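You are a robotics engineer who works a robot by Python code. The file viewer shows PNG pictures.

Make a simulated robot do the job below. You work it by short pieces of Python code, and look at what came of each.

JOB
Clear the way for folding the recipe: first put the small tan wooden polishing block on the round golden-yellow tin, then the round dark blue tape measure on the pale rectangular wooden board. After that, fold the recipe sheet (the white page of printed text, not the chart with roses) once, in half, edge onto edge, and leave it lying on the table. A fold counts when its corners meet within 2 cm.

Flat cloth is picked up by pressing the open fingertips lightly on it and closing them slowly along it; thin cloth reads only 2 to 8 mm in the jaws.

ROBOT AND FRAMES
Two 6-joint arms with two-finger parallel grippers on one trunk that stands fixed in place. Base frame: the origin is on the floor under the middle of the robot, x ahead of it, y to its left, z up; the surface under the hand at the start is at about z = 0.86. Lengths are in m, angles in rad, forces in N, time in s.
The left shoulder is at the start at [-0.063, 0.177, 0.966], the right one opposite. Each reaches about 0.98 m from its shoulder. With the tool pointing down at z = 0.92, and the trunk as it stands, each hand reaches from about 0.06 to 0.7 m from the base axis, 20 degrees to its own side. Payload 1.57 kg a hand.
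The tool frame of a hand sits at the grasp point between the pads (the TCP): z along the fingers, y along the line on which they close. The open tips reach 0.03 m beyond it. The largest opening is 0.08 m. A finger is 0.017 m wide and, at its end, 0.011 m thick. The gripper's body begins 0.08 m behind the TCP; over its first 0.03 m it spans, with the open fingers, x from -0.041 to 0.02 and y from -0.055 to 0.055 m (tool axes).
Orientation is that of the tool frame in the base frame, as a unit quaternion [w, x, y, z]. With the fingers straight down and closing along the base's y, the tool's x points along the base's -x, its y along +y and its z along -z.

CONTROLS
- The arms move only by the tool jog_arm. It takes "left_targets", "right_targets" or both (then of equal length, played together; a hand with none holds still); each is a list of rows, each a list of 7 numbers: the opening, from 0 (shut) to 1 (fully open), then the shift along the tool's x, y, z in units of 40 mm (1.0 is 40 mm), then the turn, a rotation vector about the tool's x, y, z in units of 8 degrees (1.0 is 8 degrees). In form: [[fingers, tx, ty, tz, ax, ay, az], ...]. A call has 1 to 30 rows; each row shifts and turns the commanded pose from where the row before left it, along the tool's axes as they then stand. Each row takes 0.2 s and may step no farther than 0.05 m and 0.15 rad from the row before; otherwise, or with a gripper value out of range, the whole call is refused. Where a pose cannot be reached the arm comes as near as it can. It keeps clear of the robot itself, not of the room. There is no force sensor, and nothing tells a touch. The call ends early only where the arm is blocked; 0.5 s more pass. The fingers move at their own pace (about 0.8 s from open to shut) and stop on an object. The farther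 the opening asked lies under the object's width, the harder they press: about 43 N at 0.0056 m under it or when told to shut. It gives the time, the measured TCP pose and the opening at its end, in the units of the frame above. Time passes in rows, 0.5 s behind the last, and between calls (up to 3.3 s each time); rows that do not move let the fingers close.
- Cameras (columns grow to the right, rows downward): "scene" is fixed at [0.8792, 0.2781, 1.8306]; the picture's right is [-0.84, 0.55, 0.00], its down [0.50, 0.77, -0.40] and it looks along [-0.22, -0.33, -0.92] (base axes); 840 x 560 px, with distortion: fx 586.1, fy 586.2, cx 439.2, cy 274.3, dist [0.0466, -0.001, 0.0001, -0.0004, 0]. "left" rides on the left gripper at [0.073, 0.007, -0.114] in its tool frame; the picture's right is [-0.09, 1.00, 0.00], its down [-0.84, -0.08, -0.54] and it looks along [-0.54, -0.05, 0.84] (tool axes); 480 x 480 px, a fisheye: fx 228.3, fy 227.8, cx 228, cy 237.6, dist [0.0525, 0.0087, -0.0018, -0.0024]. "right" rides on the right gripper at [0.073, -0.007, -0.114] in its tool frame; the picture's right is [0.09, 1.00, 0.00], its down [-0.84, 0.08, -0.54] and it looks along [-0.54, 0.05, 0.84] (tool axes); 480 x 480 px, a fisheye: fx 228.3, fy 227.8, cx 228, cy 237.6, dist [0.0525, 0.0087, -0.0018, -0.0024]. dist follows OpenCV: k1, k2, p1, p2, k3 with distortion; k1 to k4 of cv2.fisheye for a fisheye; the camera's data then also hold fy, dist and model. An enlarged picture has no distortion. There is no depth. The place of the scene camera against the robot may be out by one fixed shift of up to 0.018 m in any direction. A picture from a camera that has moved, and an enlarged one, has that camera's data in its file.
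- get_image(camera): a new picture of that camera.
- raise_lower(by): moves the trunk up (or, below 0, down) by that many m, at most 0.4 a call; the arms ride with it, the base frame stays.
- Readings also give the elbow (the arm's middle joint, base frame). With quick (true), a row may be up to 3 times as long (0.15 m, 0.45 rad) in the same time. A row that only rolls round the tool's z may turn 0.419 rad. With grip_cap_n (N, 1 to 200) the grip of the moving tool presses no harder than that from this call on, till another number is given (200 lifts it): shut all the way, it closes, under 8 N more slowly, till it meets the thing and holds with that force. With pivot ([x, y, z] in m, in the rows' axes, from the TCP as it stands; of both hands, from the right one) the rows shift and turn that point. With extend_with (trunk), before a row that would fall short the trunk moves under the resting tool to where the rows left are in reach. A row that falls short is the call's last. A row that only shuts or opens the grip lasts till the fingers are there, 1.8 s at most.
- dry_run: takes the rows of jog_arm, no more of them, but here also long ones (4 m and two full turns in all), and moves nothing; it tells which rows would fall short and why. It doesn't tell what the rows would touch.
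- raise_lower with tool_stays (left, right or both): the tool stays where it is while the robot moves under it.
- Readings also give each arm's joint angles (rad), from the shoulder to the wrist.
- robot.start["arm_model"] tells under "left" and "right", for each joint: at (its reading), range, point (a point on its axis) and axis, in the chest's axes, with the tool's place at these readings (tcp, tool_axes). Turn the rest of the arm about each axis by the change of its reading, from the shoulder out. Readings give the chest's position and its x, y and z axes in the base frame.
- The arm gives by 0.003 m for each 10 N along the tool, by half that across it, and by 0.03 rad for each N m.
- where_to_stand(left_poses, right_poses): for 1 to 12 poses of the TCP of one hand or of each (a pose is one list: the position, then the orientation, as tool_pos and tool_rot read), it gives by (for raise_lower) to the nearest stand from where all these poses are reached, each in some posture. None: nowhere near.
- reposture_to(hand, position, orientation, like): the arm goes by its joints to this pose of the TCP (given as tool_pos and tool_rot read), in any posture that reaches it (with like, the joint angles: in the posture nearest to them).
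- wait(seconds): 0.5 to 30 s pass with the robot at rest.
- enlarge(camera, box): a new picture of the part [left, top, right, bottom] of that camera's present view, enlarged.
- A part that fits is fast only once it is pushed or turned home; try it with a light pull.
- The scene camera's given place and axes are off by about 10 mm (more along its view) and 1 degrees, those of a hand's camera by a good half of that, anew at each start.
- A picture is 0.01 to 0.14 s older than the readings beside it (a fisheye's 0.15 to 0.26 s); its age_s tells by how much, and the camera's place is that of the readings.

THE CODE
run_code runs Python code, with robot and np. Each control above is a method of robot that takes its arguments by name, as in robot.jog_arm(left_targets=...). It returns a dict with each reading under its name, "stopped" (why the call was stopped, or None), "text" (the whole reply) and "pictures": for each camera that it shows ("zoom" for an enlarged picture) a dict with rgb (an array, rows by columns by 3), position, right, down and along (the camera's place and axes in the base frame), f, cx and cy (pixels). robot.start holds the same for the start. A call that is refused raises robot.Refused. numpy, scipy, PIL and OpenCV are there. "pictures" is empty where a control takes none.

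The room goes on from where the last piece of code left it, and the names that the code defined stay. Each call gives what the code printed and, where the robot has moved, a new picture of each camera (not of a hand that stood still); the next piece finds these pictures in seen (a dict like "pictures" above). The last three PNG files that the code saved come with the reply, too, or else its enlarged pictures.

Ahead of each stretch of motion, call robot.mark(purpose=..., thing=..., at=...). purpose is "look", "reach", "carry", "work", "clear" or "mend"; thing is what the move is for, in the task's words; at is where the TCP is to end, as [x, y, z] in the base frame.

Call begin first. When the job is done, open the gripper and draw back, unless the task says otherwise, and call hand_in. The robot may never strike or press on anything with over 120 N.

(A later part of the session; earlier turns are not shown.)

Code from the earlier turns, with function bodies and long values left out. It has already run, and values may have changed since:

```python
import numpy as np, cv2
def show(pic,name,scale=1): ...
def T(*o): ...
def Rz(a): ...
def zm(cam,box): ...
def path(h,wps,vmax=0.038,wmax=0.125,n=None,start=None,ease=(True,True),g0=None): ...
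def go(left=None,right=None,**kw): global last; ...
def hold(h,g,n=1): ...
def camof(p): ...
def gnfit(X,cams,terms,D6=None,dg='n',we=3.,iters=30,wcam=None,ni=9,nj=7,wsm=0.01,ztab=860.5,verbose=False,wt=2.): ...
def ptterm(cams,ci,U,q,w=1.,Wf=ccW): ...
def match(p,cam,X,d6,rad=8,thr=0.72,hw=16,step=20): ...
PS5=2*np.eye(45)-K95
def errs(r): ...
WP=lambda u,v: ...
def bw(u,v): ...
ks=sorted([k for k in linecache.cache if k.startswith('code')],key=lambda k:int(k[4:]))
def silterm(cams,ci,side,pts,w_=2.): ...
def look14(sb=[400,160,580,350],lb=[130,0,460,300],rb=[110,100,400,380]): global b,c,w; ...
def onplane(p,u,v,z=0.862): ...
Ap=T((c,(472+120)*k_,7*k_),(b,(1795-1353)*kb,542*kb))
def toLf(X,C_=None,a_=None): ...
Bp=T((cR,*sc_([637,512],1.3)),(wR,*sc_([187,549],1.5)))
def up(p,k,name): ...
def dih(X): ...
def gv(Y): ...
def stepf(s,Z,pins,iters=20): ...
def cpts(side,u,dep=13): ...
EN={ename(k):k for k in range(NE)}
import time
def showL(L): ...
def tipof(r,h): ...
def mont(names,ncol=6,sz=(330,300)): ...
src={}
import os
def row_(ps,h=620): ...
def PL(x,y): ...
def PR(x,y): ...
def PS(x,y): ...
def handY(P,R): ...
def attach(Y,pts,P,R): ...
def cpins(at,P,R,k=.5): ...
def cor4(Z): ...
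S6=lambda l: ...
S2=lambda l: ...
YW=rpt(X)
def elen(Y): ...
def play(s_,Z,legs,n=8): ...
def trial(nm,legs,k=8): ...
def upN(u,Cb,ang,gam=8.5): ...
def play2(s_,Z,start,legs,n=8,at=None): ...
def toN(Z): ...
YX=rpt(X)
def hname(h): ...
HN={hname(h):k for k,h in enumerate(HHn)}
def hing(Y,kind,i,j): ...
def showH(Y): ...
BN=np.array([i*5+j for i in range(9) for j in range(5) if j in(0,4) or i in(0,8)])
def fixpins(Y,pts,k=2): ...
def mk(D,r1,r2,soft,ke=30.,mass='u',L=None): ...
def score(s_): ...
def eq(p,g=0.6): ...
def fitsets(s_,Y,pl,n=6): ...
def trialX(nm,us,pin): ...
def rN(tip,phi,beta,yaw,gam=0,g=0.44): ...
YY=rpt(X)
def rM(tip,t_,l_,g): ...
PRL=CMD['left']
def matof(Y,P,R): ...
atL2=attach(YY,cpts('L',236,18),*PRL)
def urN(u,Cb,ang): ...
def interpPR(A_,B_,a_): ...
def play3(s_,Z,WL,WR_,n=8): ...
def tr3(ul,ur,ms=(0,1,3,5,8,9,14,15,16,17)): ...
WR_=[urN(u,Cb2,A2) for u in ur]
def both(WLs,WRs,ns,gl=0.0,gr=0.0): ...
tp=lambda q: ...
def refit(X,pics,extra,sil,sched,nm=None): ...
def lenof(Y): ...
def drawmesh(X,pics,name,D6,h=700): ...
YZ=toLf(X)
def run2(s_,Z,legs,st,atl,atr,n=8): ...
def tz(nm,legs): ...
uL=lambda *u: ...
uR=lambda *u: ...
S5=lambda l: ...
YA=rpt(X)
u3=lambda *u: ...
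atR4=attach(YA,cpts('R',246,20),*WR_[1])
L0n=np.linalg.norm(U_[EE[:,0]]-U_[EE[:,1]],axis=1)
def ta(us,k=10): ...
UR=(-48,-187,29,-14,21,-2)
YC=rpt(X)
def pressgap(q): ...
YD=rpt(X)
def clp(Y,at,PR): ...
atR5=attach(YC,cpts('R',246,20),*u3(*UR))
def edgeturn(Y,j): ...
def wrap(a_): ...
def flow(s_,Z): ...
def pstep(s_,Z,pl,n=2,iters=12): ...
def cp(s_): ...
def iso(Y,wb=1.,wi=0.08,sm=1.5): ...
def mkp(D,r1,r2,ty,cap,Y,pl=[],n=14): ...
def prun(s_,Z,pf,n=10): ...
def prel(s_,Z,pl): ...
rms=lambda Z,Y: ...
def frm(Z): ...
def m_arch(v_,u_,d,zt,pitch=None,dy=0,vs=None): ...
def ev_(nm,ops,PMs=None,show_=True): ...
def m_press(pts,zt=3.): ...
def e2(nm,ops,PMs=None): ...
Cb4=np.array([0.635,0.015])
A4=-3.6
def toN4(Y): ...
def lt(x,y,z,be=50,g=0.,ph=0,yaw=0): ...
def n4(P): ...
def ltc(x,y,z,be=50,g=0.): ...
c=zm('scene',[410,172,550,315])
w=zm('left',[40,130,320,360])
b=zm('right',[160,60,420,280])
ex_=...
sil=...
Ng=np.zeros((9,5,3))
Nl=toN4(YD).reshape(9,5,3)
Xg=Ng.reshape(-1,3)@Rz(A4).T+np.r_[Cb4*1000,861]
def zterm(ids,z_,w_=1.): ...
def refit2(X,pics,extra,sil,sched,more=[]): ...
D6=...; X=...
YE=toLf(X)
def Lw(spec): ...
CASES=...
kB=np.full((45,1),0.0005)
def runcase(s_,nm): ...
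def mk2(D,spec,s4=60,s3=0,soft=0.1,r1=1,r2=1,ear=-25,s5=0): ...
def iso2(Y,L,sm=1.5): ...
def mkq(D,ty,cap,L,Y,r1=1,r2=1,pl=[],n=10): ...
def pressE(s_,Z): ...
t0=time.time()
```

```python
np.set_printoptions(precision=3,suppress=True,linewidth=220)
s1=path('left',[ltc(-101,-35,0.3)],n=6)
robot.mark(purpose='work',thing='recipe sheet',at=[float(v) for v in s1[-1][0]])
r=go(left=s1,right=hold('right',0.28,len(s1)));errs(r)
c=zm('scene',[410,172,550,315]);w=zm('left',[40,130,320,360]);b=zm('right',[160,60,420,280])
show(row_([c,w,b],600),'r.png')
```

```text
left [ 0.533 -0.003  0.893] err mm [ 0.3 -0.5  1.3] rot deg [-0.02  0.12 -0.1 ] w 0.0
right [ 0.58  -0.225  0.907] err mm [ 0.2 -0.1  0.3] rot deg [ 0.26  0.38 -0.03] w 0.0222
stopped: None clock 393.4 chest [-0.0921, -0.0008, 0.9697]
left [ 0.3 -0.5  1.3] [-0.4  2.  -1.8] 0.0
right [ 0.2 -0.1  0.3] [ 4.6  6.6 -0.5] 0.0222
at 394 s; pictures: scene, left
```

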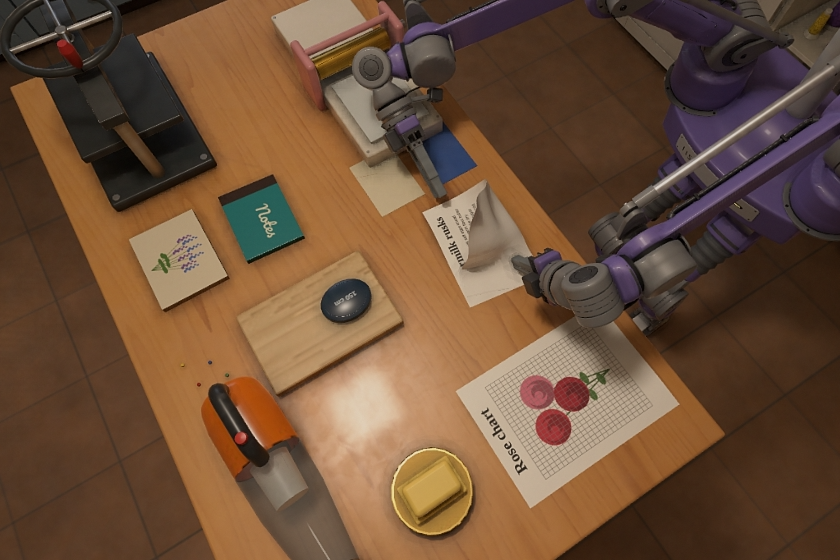

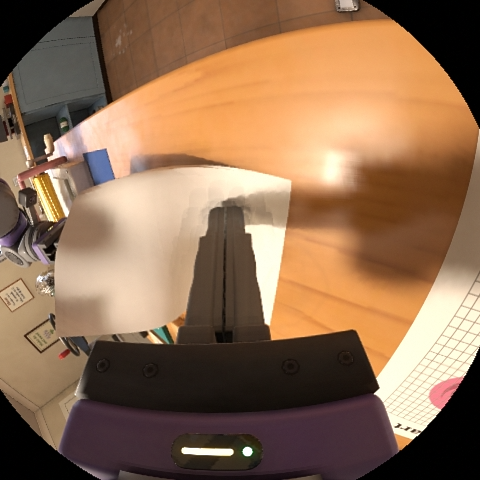

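```python
import time
import inspect
look14([410,170,570,320],[100,0,430,300],[70,30,340,310])
```

```text
at 394 s; pictures: w.png
```

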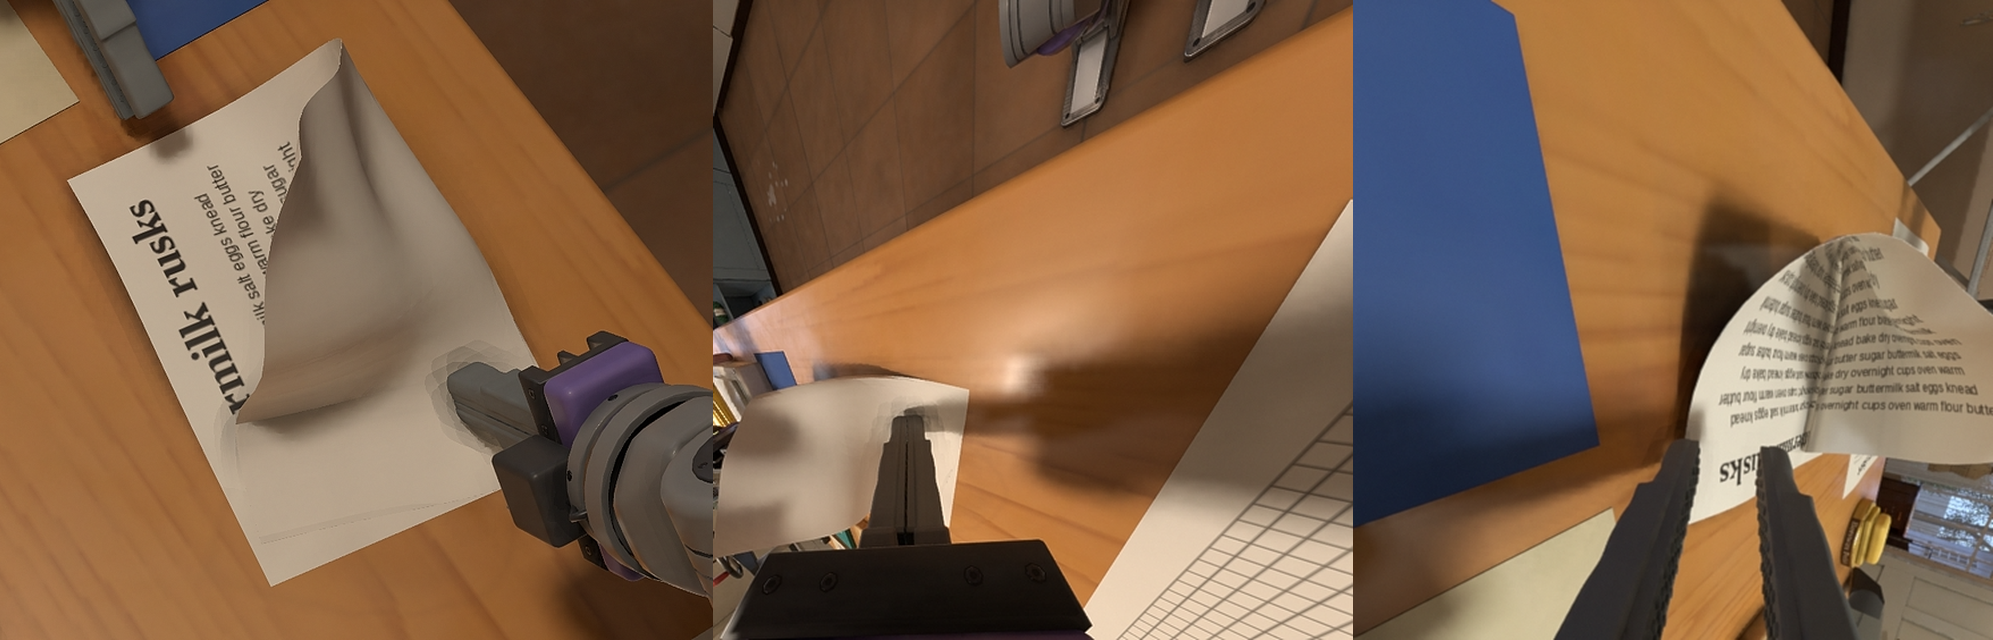

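```python
for nm in ['YB','Y8','YA','YC','YD','YE']:
    Y=globals()[nm]
    print(nm); print(Y.reshape(9,5,3)[:,:,2].round(0).T); print(Y.reshape(9,5,3)[:,:,0].round(0).T)
print(len(src))
```

```text
YB
[[ 1.  1.  1.  6. 41. 41. 29. 22.  4.]
 [ 6.  1.  4.  6. 40. 40. 21. 10.  3.]
 [ 4.  3.  1.  6. 41. 30. 25. 29. 26.]
 [ 9.  6.  2.  7. 43. 25. 14.  9.  6.]
 [ 1.  3.  3.  9. 46. 36. 17.  5. 12.]]
[[ -25.  -61.  -98. -135. -147. -112.  -77.  -41.   -9.]
 [ -29.  -65. -101. -138. -152. -115.  -84.  -48.  -12.]
 [ -32.  -69. -105. -142. -153. -120.  -82.  -45.   -9.]
 [ -35.  -72. -109. -145. -153. -120.  -84.  -47.  -10.]
 [ -39.  -76. -112. -149. -151. -115.  -83.  -49.  -13.]]
Y8
[[ 3.  1.  2.  5. 29. 47. 29. 19.  4.]
 [ 1.  1.  2.  6. 27. 44. 26. 13.  3.]
 [ 1.  1.  1.  5. 28. 37. 31. 37. 35.]
 [ 1.  1.  1.  5. 31. 28. 30. 34. 32.]
 [ 1.  1.  2.  6. 36. 37. 37. 34. 46.]]
[[   0.  -36.  -74. -111. -139. -107.  -75.  -40.   -5.]
 [   0.  -36.  -73. -110. -139. -107.  -75.  -40.   -4.]
 [   0.  -36.  -73. -110. -139. -105.  -68.  -32.    4.]
 [   1.  -36.  -73. -110. -137. -100.  -62.  -26.   11.]
 [   0.  -37.  -73. -110. -132.  -95.  -58.  -21.   13.]]
YA
[[ 2.  1.  2.  2.  9. 46. 40. 34.  8.]
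 [ 3.  6.  4.  4.  8. 40. 53. 32. 22.]
 [ 1.  2.  2.  3. 18. 31. 59. 53. 43.]
 [ 5.  2.  1.  6. 26. 48. 43. 46. 49.]
 [ 5.  3.  3.  8. 36. 55. 68. 69. 81.]]
[[ -71. -106. -141. -175. -211. -202. -171. -137. -114.]
 [ -54.  -89. -123. -158. -193. -174. -145. -117.  -85.]
 [ -37.  -72. -107. -141. -174. -143. -122.  -90.  -58.]
 [ -20.  -55.  -89. -123. -155. -132.  -99.  -67.  -36.]
 [  -3.  -38.  -72. -107. -132. -107.  -79.  -46.  -19.]]
YC
[[ 1.  1.  4.  8. 45. 53. 22. 28. 12.]
 [ 2.  2.  4.  6. 38. 33.  4.  1.  1.]
 [ 1.  2.  3.  5. 28. 10. 20. 20.  2.]
 [ 3.  4.  3.  6. 31. 21. 35. 28.  3.]
 [ 1.  2.  2.  8. 36. 34. 46. 36. 36.]]
[[ -58.  -93. -129. -166. -169. -131. -125.  -89.  -62.]
 [ -44.  -80. -116. -151. -170. -133. -116.  -81.  -46.]
 [ -32.  -67. -103. -138. -166. -134. -101.  -66.  -34.]
 [ -18.  -55.  -90. -124. -152. -117.  -85.  -50.  -24.]
 [  -6.  -41.  -77. -111. -136. -101.  -69.  -35.   -3.]]
YD
[[ 1.  1.  3.  4. 22. 54. 37. 26. 10.]
 [ 2.  2.  4.  5. 21. 46. 44. 20. 17.]
 [ 2.  5.  2.  5. 24. 25. 40. 35. 22.]
 [ 5.  6.  3.  6. 34. 23. 25. 25. 26.]
 [ 1.  3.  3.  8. 41. 50. 53. 44. 48.]]
[[ -57.  -93. -129. -164. -196. -174. -145. -114.  -86.]
 [ -44.  -80. -116. -150. -183. -155. -122.  -96.  -64.]
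 [ -32.  -67. -103. -138. -170. -135. -103.  -71.  -41.]
 [ -18.  -54.  -89. -125. -149. -116.  -82.  -51.  -20.]
 [  -6.  -41.  -77. -112. -128.  -98.  -65.  -32.   -1.]]
YE
[[  2.   5.   1.   2.   2.   3.   2.   2.   3.]
 [  1.   1.   1.   2.   2.   4.   6.   7.  11.]
 [  3.   7.   1.   4.  21.  45.  53.  59.  63.]
 [  8.   9.   3.  14.  40.  54.  83.  99. 110.]
 [  1.   5.  11.  34.  64.  91. 118. 137. 155.]]
[[ -55.  -87. -122. -162. -200. -163. -126.  -91.  -55.]
 [ -43.  -78. -114. -148. -187. -159. -124.  -90.  -52.]
 [ -30.  -66. -100. -136. -170. -156. -131.  -99.  -65.]
 [ -17.  -53.  -88. -122. -149. -120. -121.  -99.  -67.]
 [  -4.  -39.  -75. -102. -121. -116. -109.  -91.  -85.]]
495
at 394 s; pictures: none, as the robot has not moved
```

```python
W=[ltc(-98,-35,12),ltc(-91,-35,28),ltc(-82,-35,42),ltc(-78,-25,62),ltc(-78,10,75)]
robot.mark(purpose='mend',thing='recipe sheet',at=list(map(float,W[-1][0])))
r=go(left=path('left',W,vmax=0.009))
look14([410,170,570,320],[100,100,430,400],[70,30,340,310])
```

```text
left [0.56  0.041 0.967] err mm [1.1 0.6 1.2] rot deg [-0.03 -0.03 -0.17] w 0.0
right [ 0.58  -0.225  0.907] err mm [0.3 0.  0.3] rot deg [ 0.26  0.38 -0.03] w 0.0222
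stopped: None clock 397.0 chest [-0.0921, -0.0008, 0.9697]
at 397 s; pictures: scene, left, w.png
```

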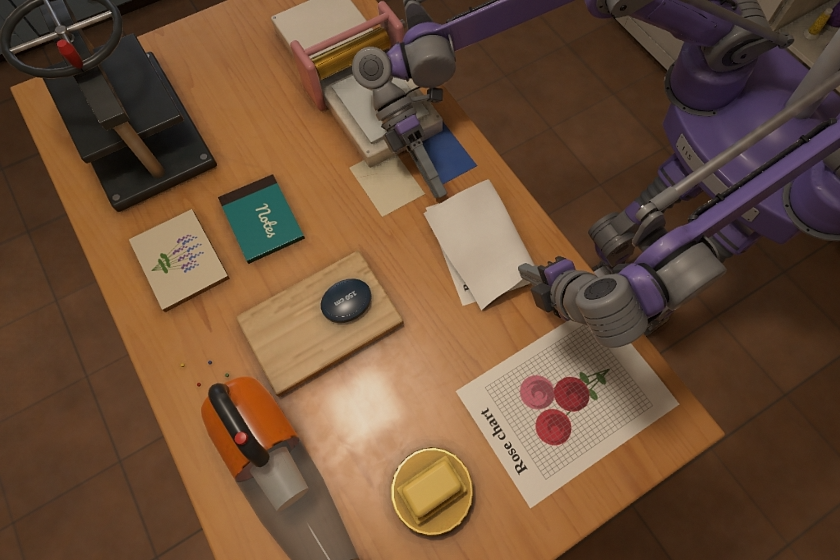

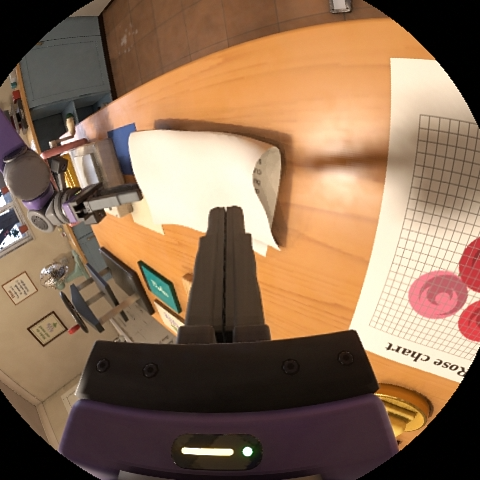

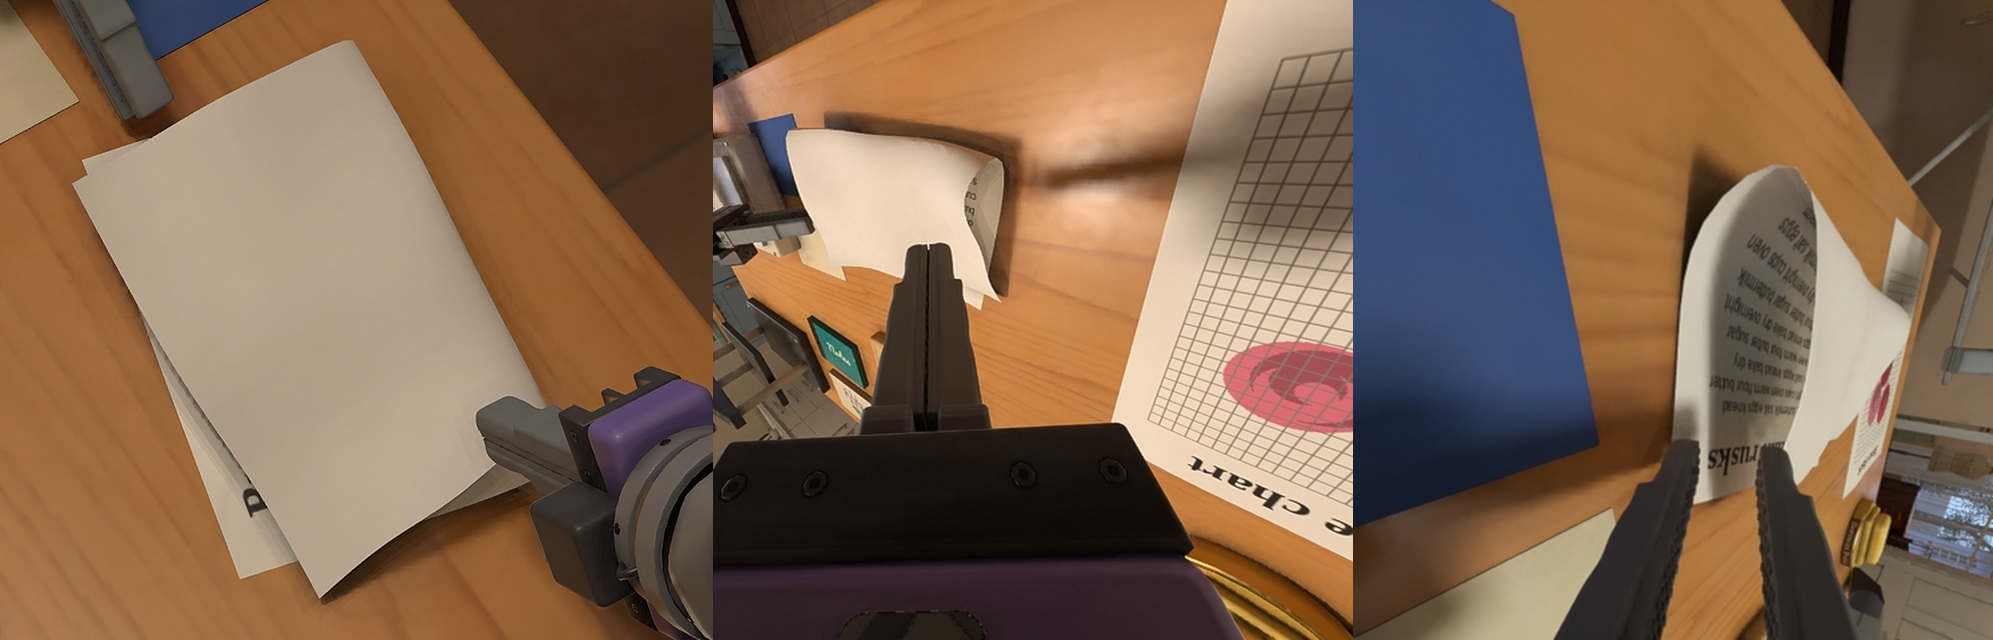

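```python
c=zm('scene',[410,170,570,320]);w=zm('left',[120,110,300,270]);b=zm('right',[170,90,320,260])
up(c,1.5,'c.png');up(w,2,'l.png');up(b,2,'r.png');print(c['rgb'].shape,w['rgb'].shape,b['rgb'].shape)
print(src[-8][:3000])
```

```text
(564, 840, 3) (480, 480, 3) (480, 480, 3)
Traceback (most recent call last):
  File "code567", line 3, in <module>
    print(src[-8][:3000])
          ~~~^^^^
KeyError: -8
at 397 s; pictures: c.png, l.png, r.png
```

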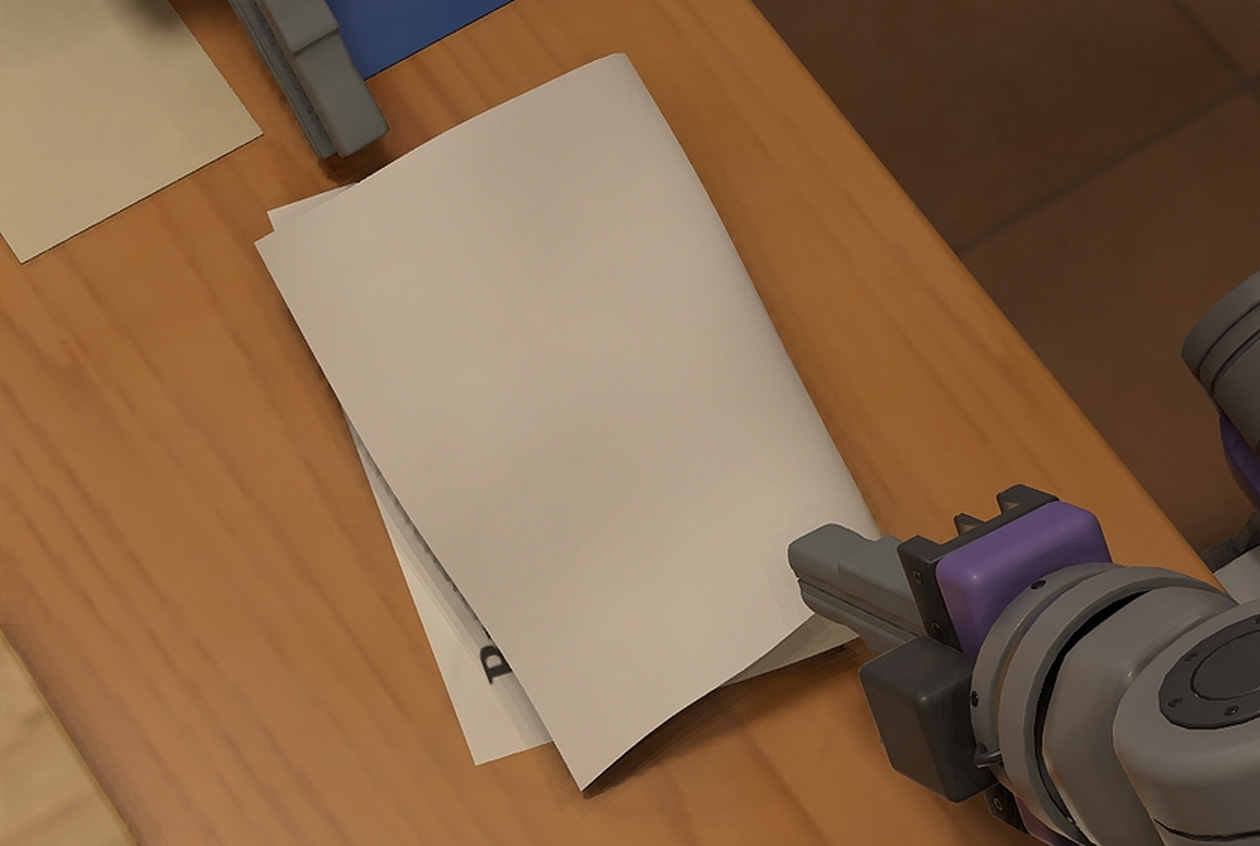

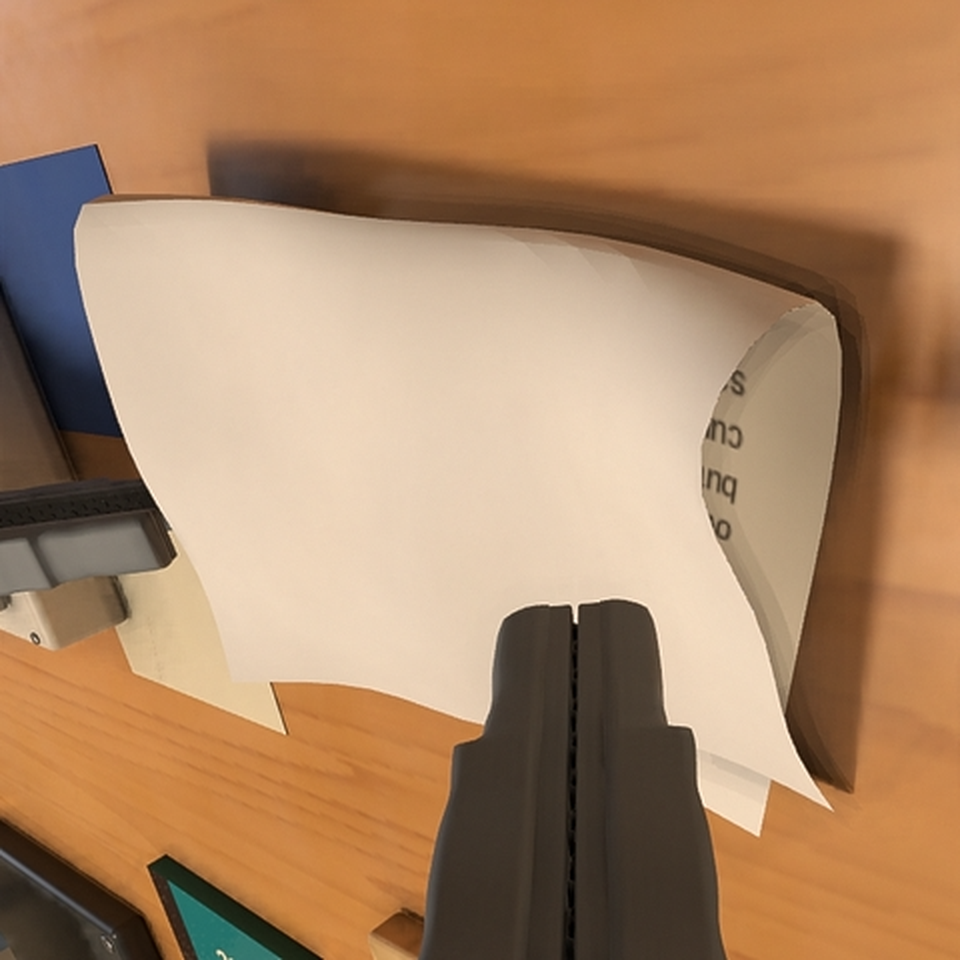

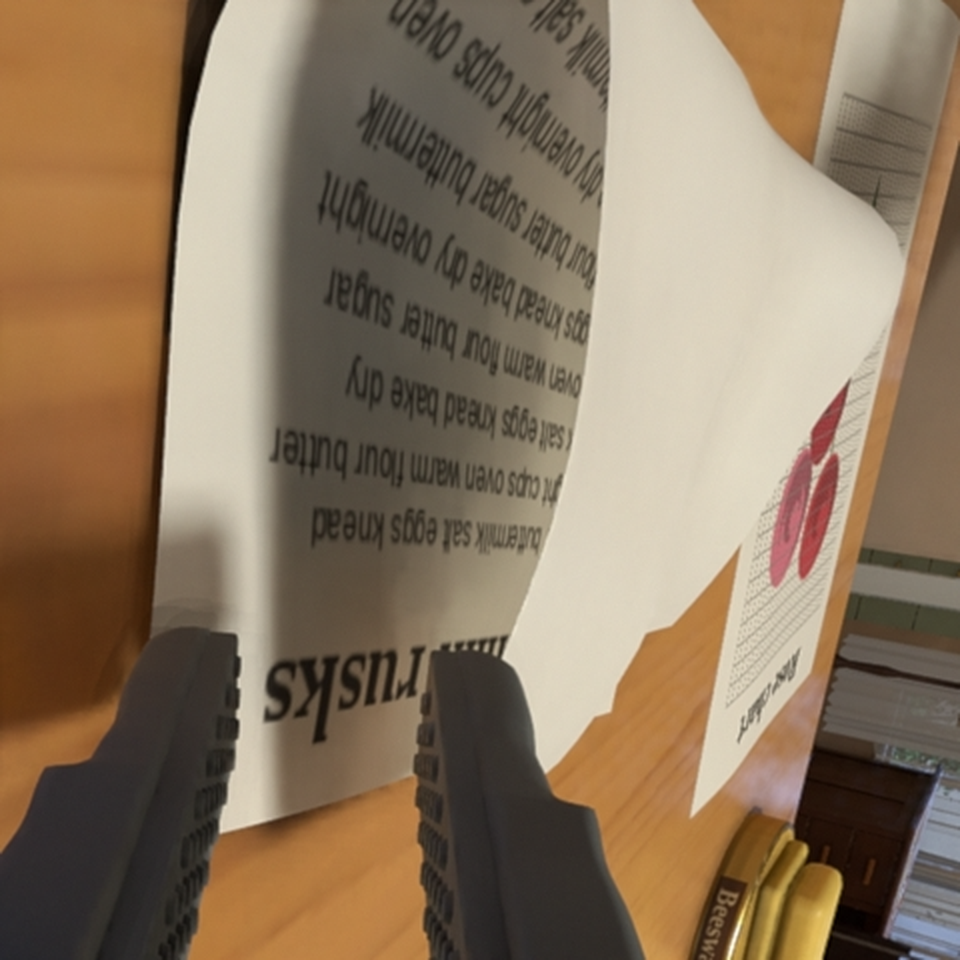

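```python
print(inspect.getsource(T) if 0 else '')
Bp=T((c,*S5(584,790)),(w,*S2(833,810)));Ap=T((c,*S5(255,243)),(w,*S2(232,681)))
Cp=T((c,*S5(476,764)),(w,*S2(759,835)));Cp2=onplane(c,*S5(476,764),0.861);Dp=onplane(c,*S5(267,212),0.861)
print(Bp,Ap,Cp,Cp2,Dp)
ks=sorted(src);print(ks[-5:])
```

```text
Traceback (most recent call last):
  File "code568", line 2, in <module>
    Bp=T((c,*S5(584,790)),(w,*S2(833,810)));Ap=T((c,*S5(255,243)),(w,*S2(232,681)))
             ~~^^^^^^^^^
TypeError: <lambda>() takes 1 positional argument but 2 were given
at 397 s; pictures: none, as the robot has not moved
```

```python
import linecache
np.set_printoptions(precision=1,suppress=True,linewidth=220)
def t5(p): return S5([p])[0]
def t2(p): return S2([p])[0]
Bp=T((c,*t5((584,790))),(w,*t2((833,810))));Ap=T((c,*t5((255,243))),(w,*t2((232,681))))
Cp=T((c,*t5((476,764))),(w,*t2((759,835))));Dp=onplane(c,*t5((267,212)),0.861);Cp2=onplane(c,*t5((476,764)),0.861)
for n_,p_ in zip('BAC',(Bp,Ap,Cp)): print(n_,n4(p_[0]),p_[1:])
print(n4(Cp2),n4(Dp))
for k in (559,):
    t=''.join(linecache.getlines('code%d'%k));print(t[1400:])
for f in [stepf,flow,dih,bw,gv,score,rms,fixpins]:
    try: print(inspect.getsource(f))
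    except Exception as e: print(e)
```

```text
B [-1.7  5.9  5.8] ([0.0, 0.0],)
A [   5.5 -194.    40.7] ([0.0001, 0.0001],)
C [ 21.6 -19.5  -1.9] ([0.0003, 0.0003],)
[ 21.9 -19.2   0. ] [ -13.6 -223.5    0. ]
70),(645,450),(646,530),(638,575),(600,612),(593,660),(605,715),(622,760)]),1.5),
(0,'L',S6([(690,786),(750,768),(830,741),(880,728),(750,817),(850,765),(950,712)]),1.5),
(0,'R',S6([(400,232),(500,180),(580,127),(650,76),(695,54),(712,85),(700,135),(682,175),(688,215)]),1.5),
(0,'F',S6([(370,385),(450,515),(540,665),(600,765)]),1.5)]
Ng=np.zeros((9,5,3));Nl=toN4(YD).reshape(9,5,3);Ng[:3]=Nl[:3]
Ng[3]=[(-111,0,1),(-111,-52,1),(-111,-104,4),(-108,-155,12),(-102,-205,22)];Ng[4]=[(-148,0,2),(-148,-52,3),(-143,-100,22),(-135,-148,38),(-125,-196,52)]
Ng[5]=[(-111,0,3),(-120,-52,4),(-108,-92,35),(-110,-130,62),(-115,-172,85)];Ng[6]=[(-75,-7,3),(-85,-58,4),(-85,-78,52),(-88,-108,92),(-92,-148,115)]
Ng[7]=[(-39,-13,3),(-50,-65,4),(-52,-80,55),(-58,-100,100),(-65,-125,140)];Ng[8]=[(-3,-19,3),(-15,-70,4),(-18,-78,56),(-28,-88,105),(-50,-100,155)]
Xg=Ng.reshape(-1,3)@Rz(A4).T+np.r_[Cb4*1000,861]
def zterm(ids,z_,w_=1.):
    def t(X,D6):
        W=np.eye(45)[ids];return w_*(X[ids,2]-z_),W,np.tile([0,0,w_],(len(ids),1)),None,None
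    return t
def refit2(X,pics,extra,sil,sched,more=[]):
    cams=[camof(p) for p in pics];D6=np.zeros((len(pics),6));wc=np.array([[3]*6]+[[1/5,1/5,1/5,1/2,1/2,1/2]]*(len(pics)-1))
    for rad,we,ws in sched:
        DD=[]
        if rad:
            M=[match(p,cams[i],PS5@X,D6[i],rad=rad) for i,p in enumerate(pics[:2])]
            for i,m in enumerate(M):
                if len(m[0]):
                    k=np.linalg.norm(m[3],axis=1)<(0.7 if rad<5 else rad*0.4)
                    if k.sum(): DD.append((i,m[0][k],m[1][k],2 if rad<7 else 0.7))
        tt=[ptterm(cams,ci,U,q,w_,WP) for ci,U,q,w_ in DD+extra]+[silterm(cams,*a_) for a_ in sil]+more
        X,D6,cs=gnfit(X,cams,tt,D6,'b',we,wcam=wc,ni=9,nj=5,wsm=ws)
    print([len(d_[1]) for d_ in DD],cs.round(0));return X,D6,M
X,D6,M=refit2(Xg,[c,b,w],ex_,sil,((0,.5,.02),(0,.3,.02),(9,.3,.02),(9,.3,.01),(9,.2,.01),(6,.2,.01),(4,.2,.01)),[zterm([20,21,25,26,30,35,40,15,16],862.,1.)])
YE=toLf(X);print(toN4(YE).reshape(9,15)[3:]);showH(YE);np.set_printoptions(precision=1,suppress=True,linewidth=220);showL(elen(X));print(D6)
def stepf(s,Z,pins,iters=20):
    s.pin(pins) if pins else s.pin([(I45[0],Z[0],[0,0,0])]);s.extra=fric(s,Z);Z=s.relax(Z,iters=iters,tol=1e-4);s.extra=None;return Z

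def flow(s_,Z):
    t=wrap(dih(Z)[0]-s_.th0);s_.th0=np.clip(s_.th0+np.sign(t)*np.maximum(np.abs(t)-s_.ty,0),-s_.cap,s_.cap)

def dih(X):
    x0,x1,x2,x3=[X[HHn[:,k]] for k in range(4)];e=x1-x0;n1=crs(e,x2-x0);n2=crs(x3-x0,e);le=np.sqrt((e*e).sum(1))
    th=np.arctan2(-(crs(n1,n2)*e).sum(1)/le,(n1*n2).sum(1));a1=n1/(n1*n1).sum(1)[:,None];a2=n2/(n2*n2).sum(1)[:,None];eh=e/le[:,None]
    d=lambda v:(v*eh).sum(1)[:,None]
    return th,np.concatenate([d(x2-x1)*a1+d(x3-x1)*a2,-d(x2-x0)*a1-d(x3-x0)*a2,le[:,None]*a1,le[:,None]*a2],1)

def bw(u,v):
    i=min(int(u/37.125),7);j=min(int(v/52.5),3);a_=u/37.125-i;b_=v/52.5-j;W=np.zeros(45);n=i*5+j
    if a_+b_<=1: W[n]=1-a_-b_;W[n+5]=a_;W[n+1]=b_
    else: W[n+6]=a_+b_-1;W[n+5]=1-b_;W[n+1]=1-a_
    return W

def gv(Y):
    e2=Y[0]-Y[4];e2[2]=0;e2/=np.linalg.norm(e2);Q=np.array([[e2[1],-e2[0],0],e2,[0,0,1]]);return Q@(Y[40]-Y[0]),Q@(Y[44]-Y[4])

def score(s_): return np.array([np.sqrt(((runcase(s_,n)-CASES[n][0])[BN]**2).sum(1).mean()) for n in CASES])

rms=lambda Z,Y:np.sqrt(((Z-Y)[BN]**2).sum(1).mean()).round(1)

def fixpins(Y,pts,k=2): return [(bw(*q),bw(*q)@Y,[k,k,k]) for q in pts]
at 397 s; pictures: none, as the robot has not moved
```

```python
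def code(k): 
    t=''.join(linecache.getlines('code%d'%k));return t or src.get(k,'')
import re
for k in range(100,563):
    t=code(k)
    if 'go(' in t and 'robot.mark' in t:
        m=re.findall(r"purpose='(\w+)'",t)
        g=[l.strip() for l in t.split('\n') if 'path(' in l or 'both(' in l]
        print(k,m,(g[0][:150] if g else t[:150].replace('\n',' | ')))
```

```text
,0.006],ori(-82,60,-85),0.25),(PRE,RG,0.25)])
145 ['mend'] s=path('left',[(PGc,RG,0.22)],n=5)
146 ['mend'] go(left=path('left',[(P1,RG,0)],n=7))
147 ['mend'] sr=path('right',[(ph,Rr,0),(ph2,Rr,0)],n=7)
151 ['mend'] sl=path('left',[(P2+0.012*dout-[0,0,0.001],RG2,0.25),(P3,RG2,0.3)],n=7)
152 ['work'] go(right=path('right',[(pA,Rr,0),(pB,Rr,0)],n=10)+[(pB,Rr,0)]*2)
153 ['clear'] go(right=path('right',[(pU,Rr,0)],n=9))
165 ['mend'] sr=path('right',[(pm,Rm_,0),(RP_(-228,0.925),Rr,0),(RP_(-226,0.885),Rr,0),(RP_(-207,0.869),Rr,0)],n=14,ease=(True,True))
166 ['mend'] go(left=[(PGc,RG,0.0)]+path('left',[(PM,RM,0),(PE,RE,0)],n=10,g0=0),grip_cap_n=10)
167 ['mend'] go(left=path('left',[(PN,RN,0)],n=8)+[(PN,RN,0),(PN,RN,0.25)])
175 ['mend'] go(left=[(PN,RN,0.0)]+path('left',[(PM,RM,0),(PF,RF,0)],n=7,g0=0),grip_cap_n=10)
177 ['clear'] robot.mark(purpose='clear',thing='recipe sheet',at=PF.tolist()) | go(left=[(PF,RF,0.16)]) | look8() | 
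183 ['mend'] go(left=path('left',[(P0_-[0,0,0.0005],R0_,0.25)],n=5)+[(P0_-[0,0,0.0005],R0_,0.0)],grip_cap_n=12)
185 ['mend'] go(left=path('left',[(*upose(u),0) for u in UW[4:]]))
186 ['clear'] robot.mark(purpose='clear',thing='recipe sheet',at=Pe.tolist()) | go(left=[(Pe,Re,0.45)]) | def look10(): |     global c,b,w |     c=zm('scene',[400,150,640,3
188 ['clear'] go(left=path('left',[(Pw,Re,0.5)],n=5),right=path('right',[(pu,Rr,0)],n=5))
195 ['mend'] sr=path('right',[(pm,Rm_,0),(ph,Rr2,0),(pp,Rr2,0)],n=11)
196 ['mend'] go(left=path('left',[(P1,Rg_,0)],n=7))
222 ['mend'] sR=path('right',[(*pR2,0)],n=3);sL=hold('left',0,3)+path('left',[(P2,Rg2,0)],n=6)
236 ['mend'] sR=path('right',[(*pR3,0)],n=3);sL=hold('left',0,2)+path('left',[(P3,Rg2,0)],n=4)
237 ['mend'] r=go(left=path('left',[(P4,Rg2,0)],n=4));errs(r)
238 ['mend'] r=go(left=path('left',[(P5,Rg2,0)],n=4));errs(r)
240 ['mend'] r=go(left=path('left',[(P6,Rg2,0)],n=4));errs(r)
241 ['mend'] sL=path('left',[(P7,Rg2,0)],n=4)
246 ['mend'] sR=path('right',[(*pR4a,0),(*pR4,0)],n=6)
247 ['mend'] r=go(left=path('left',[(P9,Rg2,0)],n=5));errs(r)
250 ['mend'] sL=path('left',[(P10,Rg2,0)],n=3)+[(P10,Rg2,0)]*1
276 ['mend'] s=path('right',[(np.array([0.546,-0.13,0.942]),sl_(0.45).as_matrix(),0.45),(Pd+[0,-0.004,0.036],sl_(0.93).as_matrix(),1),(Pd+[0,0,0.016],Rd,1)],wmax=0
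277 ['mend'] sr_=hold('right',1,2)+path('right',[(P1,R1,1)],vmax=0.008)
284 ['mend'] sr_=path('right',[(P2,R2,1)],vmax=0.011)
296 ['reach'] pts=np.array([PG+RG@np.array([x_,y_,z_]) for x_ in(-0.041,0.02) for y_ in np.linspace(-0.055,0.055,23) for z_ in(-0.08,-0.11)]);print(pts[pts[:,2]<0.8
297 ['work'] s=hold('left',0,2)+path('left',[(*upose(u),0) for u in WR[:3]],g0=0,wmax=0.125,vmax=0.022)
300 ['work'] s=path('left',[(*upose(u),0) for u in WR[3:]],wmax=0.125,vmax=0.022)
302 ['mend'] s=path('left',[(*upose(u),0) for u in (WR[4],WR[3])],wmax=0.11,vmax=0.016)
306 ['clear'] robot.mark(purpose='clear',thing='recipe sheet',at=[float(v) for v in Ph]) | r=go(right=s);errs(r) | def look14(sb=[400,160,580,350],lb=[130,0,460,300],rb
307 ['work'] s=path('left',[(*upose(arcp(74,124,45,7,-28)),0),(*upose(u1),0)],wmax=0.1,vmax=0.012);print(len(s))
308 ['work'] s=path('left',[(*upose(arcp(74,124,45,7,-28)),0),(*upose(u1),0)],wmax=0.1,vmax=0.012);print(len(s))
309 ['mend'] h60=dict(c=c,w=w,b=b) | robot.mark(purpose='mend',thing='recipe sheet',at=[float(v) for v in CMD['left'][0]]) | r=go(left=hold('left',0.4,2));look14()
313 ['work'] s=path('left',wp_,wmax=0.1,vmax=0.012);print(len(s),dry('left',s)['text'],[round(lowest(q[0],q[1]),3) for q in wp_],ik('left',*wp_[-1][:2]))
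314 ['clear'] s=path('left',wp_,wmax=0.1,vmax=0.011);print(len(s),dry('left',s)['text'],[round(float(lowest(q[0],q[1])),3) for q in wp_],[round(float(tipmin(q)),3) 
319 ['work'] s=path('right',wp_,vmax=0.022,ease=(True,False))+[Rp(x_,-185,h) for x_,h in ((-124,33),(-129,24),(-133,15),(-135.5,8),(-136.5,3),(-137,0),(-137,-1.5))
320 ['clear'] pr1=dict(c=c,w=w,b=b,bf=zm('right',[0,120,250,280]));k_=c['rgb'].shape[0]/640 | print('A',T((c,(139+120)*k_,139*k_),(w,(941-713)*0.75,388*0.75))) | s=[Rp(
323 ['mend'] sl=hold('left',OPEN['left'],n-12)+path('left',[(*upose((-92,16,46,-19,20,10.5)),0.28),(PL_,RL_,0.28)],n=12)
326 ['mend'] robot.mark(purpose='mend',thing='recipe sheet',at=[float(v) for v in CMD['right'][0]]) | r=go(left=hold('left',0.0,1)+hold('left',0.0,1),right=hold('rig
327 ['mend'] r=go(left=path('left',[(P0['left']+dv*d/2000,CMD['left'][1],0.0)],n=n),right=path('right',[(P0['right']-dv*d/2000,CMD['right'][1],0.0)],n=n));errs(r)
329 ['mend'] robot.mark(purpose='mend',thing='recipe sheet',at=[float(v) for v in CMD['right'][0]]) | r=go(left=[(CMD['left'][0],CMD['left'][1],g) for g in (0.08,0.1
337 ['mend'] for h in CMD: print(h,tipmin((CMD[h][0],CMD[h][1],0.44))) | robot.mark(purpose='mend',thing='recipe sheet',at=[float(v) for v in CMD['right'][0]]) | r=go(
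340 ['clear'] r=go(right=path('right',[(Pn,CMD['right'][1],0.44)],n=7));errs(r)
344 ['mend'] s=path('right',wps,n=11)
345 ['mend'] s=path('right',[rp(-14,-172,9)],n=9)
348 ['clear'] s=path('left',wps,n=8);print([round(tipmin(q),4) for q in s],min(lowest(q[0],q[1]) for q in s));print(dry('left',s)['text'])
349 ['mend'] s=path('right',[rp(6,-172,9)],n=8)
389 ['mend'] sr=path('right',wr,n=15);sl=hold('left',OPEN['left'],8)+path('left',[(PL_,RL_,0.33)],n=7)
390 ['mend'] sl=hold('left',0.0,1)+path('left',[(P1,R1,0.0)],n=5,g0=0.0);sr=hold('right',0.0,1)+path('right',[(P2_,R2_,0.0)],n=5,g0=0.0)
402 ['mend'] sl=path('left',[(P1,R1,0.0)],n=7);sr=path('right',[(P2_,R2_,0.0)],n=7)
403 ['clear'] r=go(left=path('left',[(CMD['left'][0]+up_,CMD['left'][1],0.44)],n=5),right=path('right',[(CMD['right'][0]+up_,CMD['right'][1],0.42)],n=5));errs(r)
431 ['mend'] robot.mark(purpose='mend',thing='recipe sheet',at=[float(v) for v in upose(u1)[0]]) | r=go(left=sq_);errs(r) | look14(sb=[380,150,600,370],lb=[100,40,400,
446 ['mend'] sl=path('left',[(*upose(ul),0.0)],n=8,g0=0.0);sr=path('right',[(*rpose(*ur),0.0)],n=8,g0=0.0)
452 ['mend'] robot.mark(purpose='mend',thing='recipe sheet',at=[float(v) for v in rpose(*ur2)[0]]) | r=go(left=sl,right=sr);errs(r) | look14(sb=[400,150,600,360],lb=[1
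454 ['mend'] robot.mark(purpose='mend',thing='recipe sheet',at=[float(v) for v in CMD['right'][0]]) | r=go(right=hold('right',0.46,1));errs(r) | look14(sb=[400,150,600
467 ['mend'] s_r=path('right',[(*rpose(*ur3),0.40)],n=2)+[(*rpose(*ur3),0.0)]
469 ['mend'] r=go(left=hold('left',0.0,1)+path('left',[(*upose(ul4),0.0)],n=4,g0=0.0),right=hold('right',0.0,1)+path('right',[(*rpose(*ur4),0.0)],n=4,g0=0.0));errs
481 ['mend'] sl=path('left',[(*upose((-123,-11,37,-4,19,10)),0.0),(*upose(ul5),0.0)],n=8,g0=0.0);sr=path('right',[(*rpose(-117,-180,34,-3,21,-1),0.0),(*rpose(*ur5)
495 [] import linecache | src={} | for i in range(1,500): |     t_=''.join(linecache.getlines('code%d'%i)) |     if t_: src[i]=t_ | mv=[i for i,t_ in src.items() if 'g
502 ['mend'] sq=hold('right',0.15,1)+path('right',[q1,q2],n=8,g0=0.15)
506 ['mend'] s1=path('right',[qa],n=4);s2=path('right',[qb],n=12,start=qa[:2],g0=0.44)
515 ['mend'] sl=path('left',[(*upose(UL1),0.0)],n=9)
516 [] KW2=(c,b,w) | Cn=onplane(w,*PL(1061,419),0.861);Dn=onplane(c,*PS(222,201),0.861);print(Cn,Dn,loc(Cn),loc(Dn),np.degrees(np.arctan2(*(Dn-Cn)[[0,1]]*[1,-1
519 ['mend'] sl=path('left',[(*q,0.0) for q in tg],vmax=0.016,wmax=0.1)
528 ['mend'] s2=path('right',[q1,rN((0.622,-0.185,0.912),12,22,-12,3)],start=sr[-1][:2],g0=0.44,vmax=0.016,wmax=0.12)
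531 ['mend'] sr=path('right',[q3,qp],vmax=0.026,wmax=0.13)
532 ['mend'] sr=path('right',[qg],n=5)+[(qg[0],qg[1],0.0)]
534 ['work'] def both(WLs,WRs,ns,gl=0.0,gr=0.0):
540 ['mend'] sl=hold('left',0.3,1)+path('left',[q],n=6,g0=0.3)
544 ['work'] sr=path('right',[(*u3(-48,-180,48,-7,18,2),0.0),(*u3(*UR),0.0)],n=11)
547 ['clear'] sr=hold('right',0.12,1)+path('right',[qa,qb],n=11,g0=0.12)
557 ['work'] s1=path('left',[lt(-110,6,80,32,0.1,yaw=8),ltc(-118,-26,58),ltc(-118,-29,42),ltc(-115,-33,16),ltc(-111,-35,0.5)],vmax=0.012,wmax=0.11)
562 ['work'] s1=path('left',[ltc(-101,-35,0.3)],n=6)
at 397 s; pictures: none, as the robot has not moved
```

```python
names=[k for k,v in list(globals().items()) if isinstance(v,np.ndarray) and v.shape==(45,3)]
print(names)
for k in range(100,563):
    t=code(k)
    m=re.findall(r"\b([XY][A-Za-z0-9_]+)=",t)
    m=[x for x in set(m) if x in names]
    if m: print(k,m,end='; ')
```

```text
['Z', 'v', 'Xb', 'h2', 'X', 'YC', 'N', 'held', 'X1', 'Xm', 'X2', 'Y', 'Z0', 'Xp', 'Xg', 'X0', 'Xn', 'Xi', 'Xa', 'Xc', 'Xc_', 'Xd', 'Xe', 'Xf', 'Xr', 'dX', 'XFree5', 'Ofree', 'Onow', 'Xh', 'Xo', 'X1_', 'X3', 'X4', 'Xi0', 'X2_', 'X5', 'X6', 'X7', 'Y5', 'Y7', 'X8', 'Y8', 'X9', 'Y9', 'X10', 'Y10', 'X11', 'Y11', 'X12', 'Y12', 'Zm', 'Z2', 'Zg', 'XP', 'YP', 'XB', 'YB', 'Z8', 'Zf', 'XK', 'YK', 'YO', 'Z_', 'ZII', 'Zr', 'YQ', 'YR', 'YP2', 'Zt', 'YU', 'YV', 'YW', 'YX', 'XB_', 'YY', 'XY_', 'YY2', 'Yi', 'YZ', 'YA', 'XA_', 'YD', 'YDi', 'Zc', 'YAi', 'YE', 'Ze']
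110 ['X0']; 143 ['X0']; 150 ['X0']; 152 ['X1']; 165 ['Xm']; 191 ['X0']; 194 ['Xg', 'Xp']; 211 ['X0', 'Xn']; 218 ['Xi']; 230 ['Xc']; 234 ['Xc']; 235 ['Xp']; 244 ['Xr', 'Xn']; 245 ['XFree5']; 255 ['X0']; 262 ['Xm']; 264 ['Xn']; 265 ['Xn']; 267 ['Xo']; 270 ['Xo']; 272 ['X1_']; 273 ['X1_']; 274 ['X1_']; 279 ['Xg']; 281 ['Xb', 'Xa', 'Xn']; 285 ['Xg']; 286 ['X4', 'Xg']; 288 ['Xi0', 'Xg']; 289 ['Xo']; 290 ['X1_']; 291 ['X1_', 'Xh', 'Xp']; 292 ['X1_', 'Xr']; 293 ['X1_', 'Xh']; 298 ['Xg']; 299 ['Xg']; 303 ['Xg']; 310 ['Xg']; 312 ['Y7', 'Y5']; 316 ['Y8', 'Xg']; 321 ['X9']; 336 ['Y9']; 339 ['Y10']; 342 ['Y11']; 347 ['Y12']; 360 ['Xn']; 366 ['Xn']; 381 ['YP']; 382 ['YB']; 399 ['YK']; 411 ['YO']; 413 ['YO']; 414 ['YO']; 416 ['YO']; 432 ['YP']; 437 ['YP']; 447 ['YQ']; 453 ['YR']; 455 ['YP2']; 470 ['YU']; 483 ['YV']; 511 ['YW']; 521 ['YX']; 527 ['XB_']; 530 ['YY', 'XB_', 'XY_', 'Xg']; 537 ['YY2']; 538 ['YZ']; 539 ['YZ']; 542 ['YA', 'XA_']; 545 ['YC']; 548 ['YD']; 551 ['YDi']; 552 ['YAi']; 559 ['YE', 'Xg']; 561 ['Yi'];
at 397 s; pictures: none, as the robot has not moved
```

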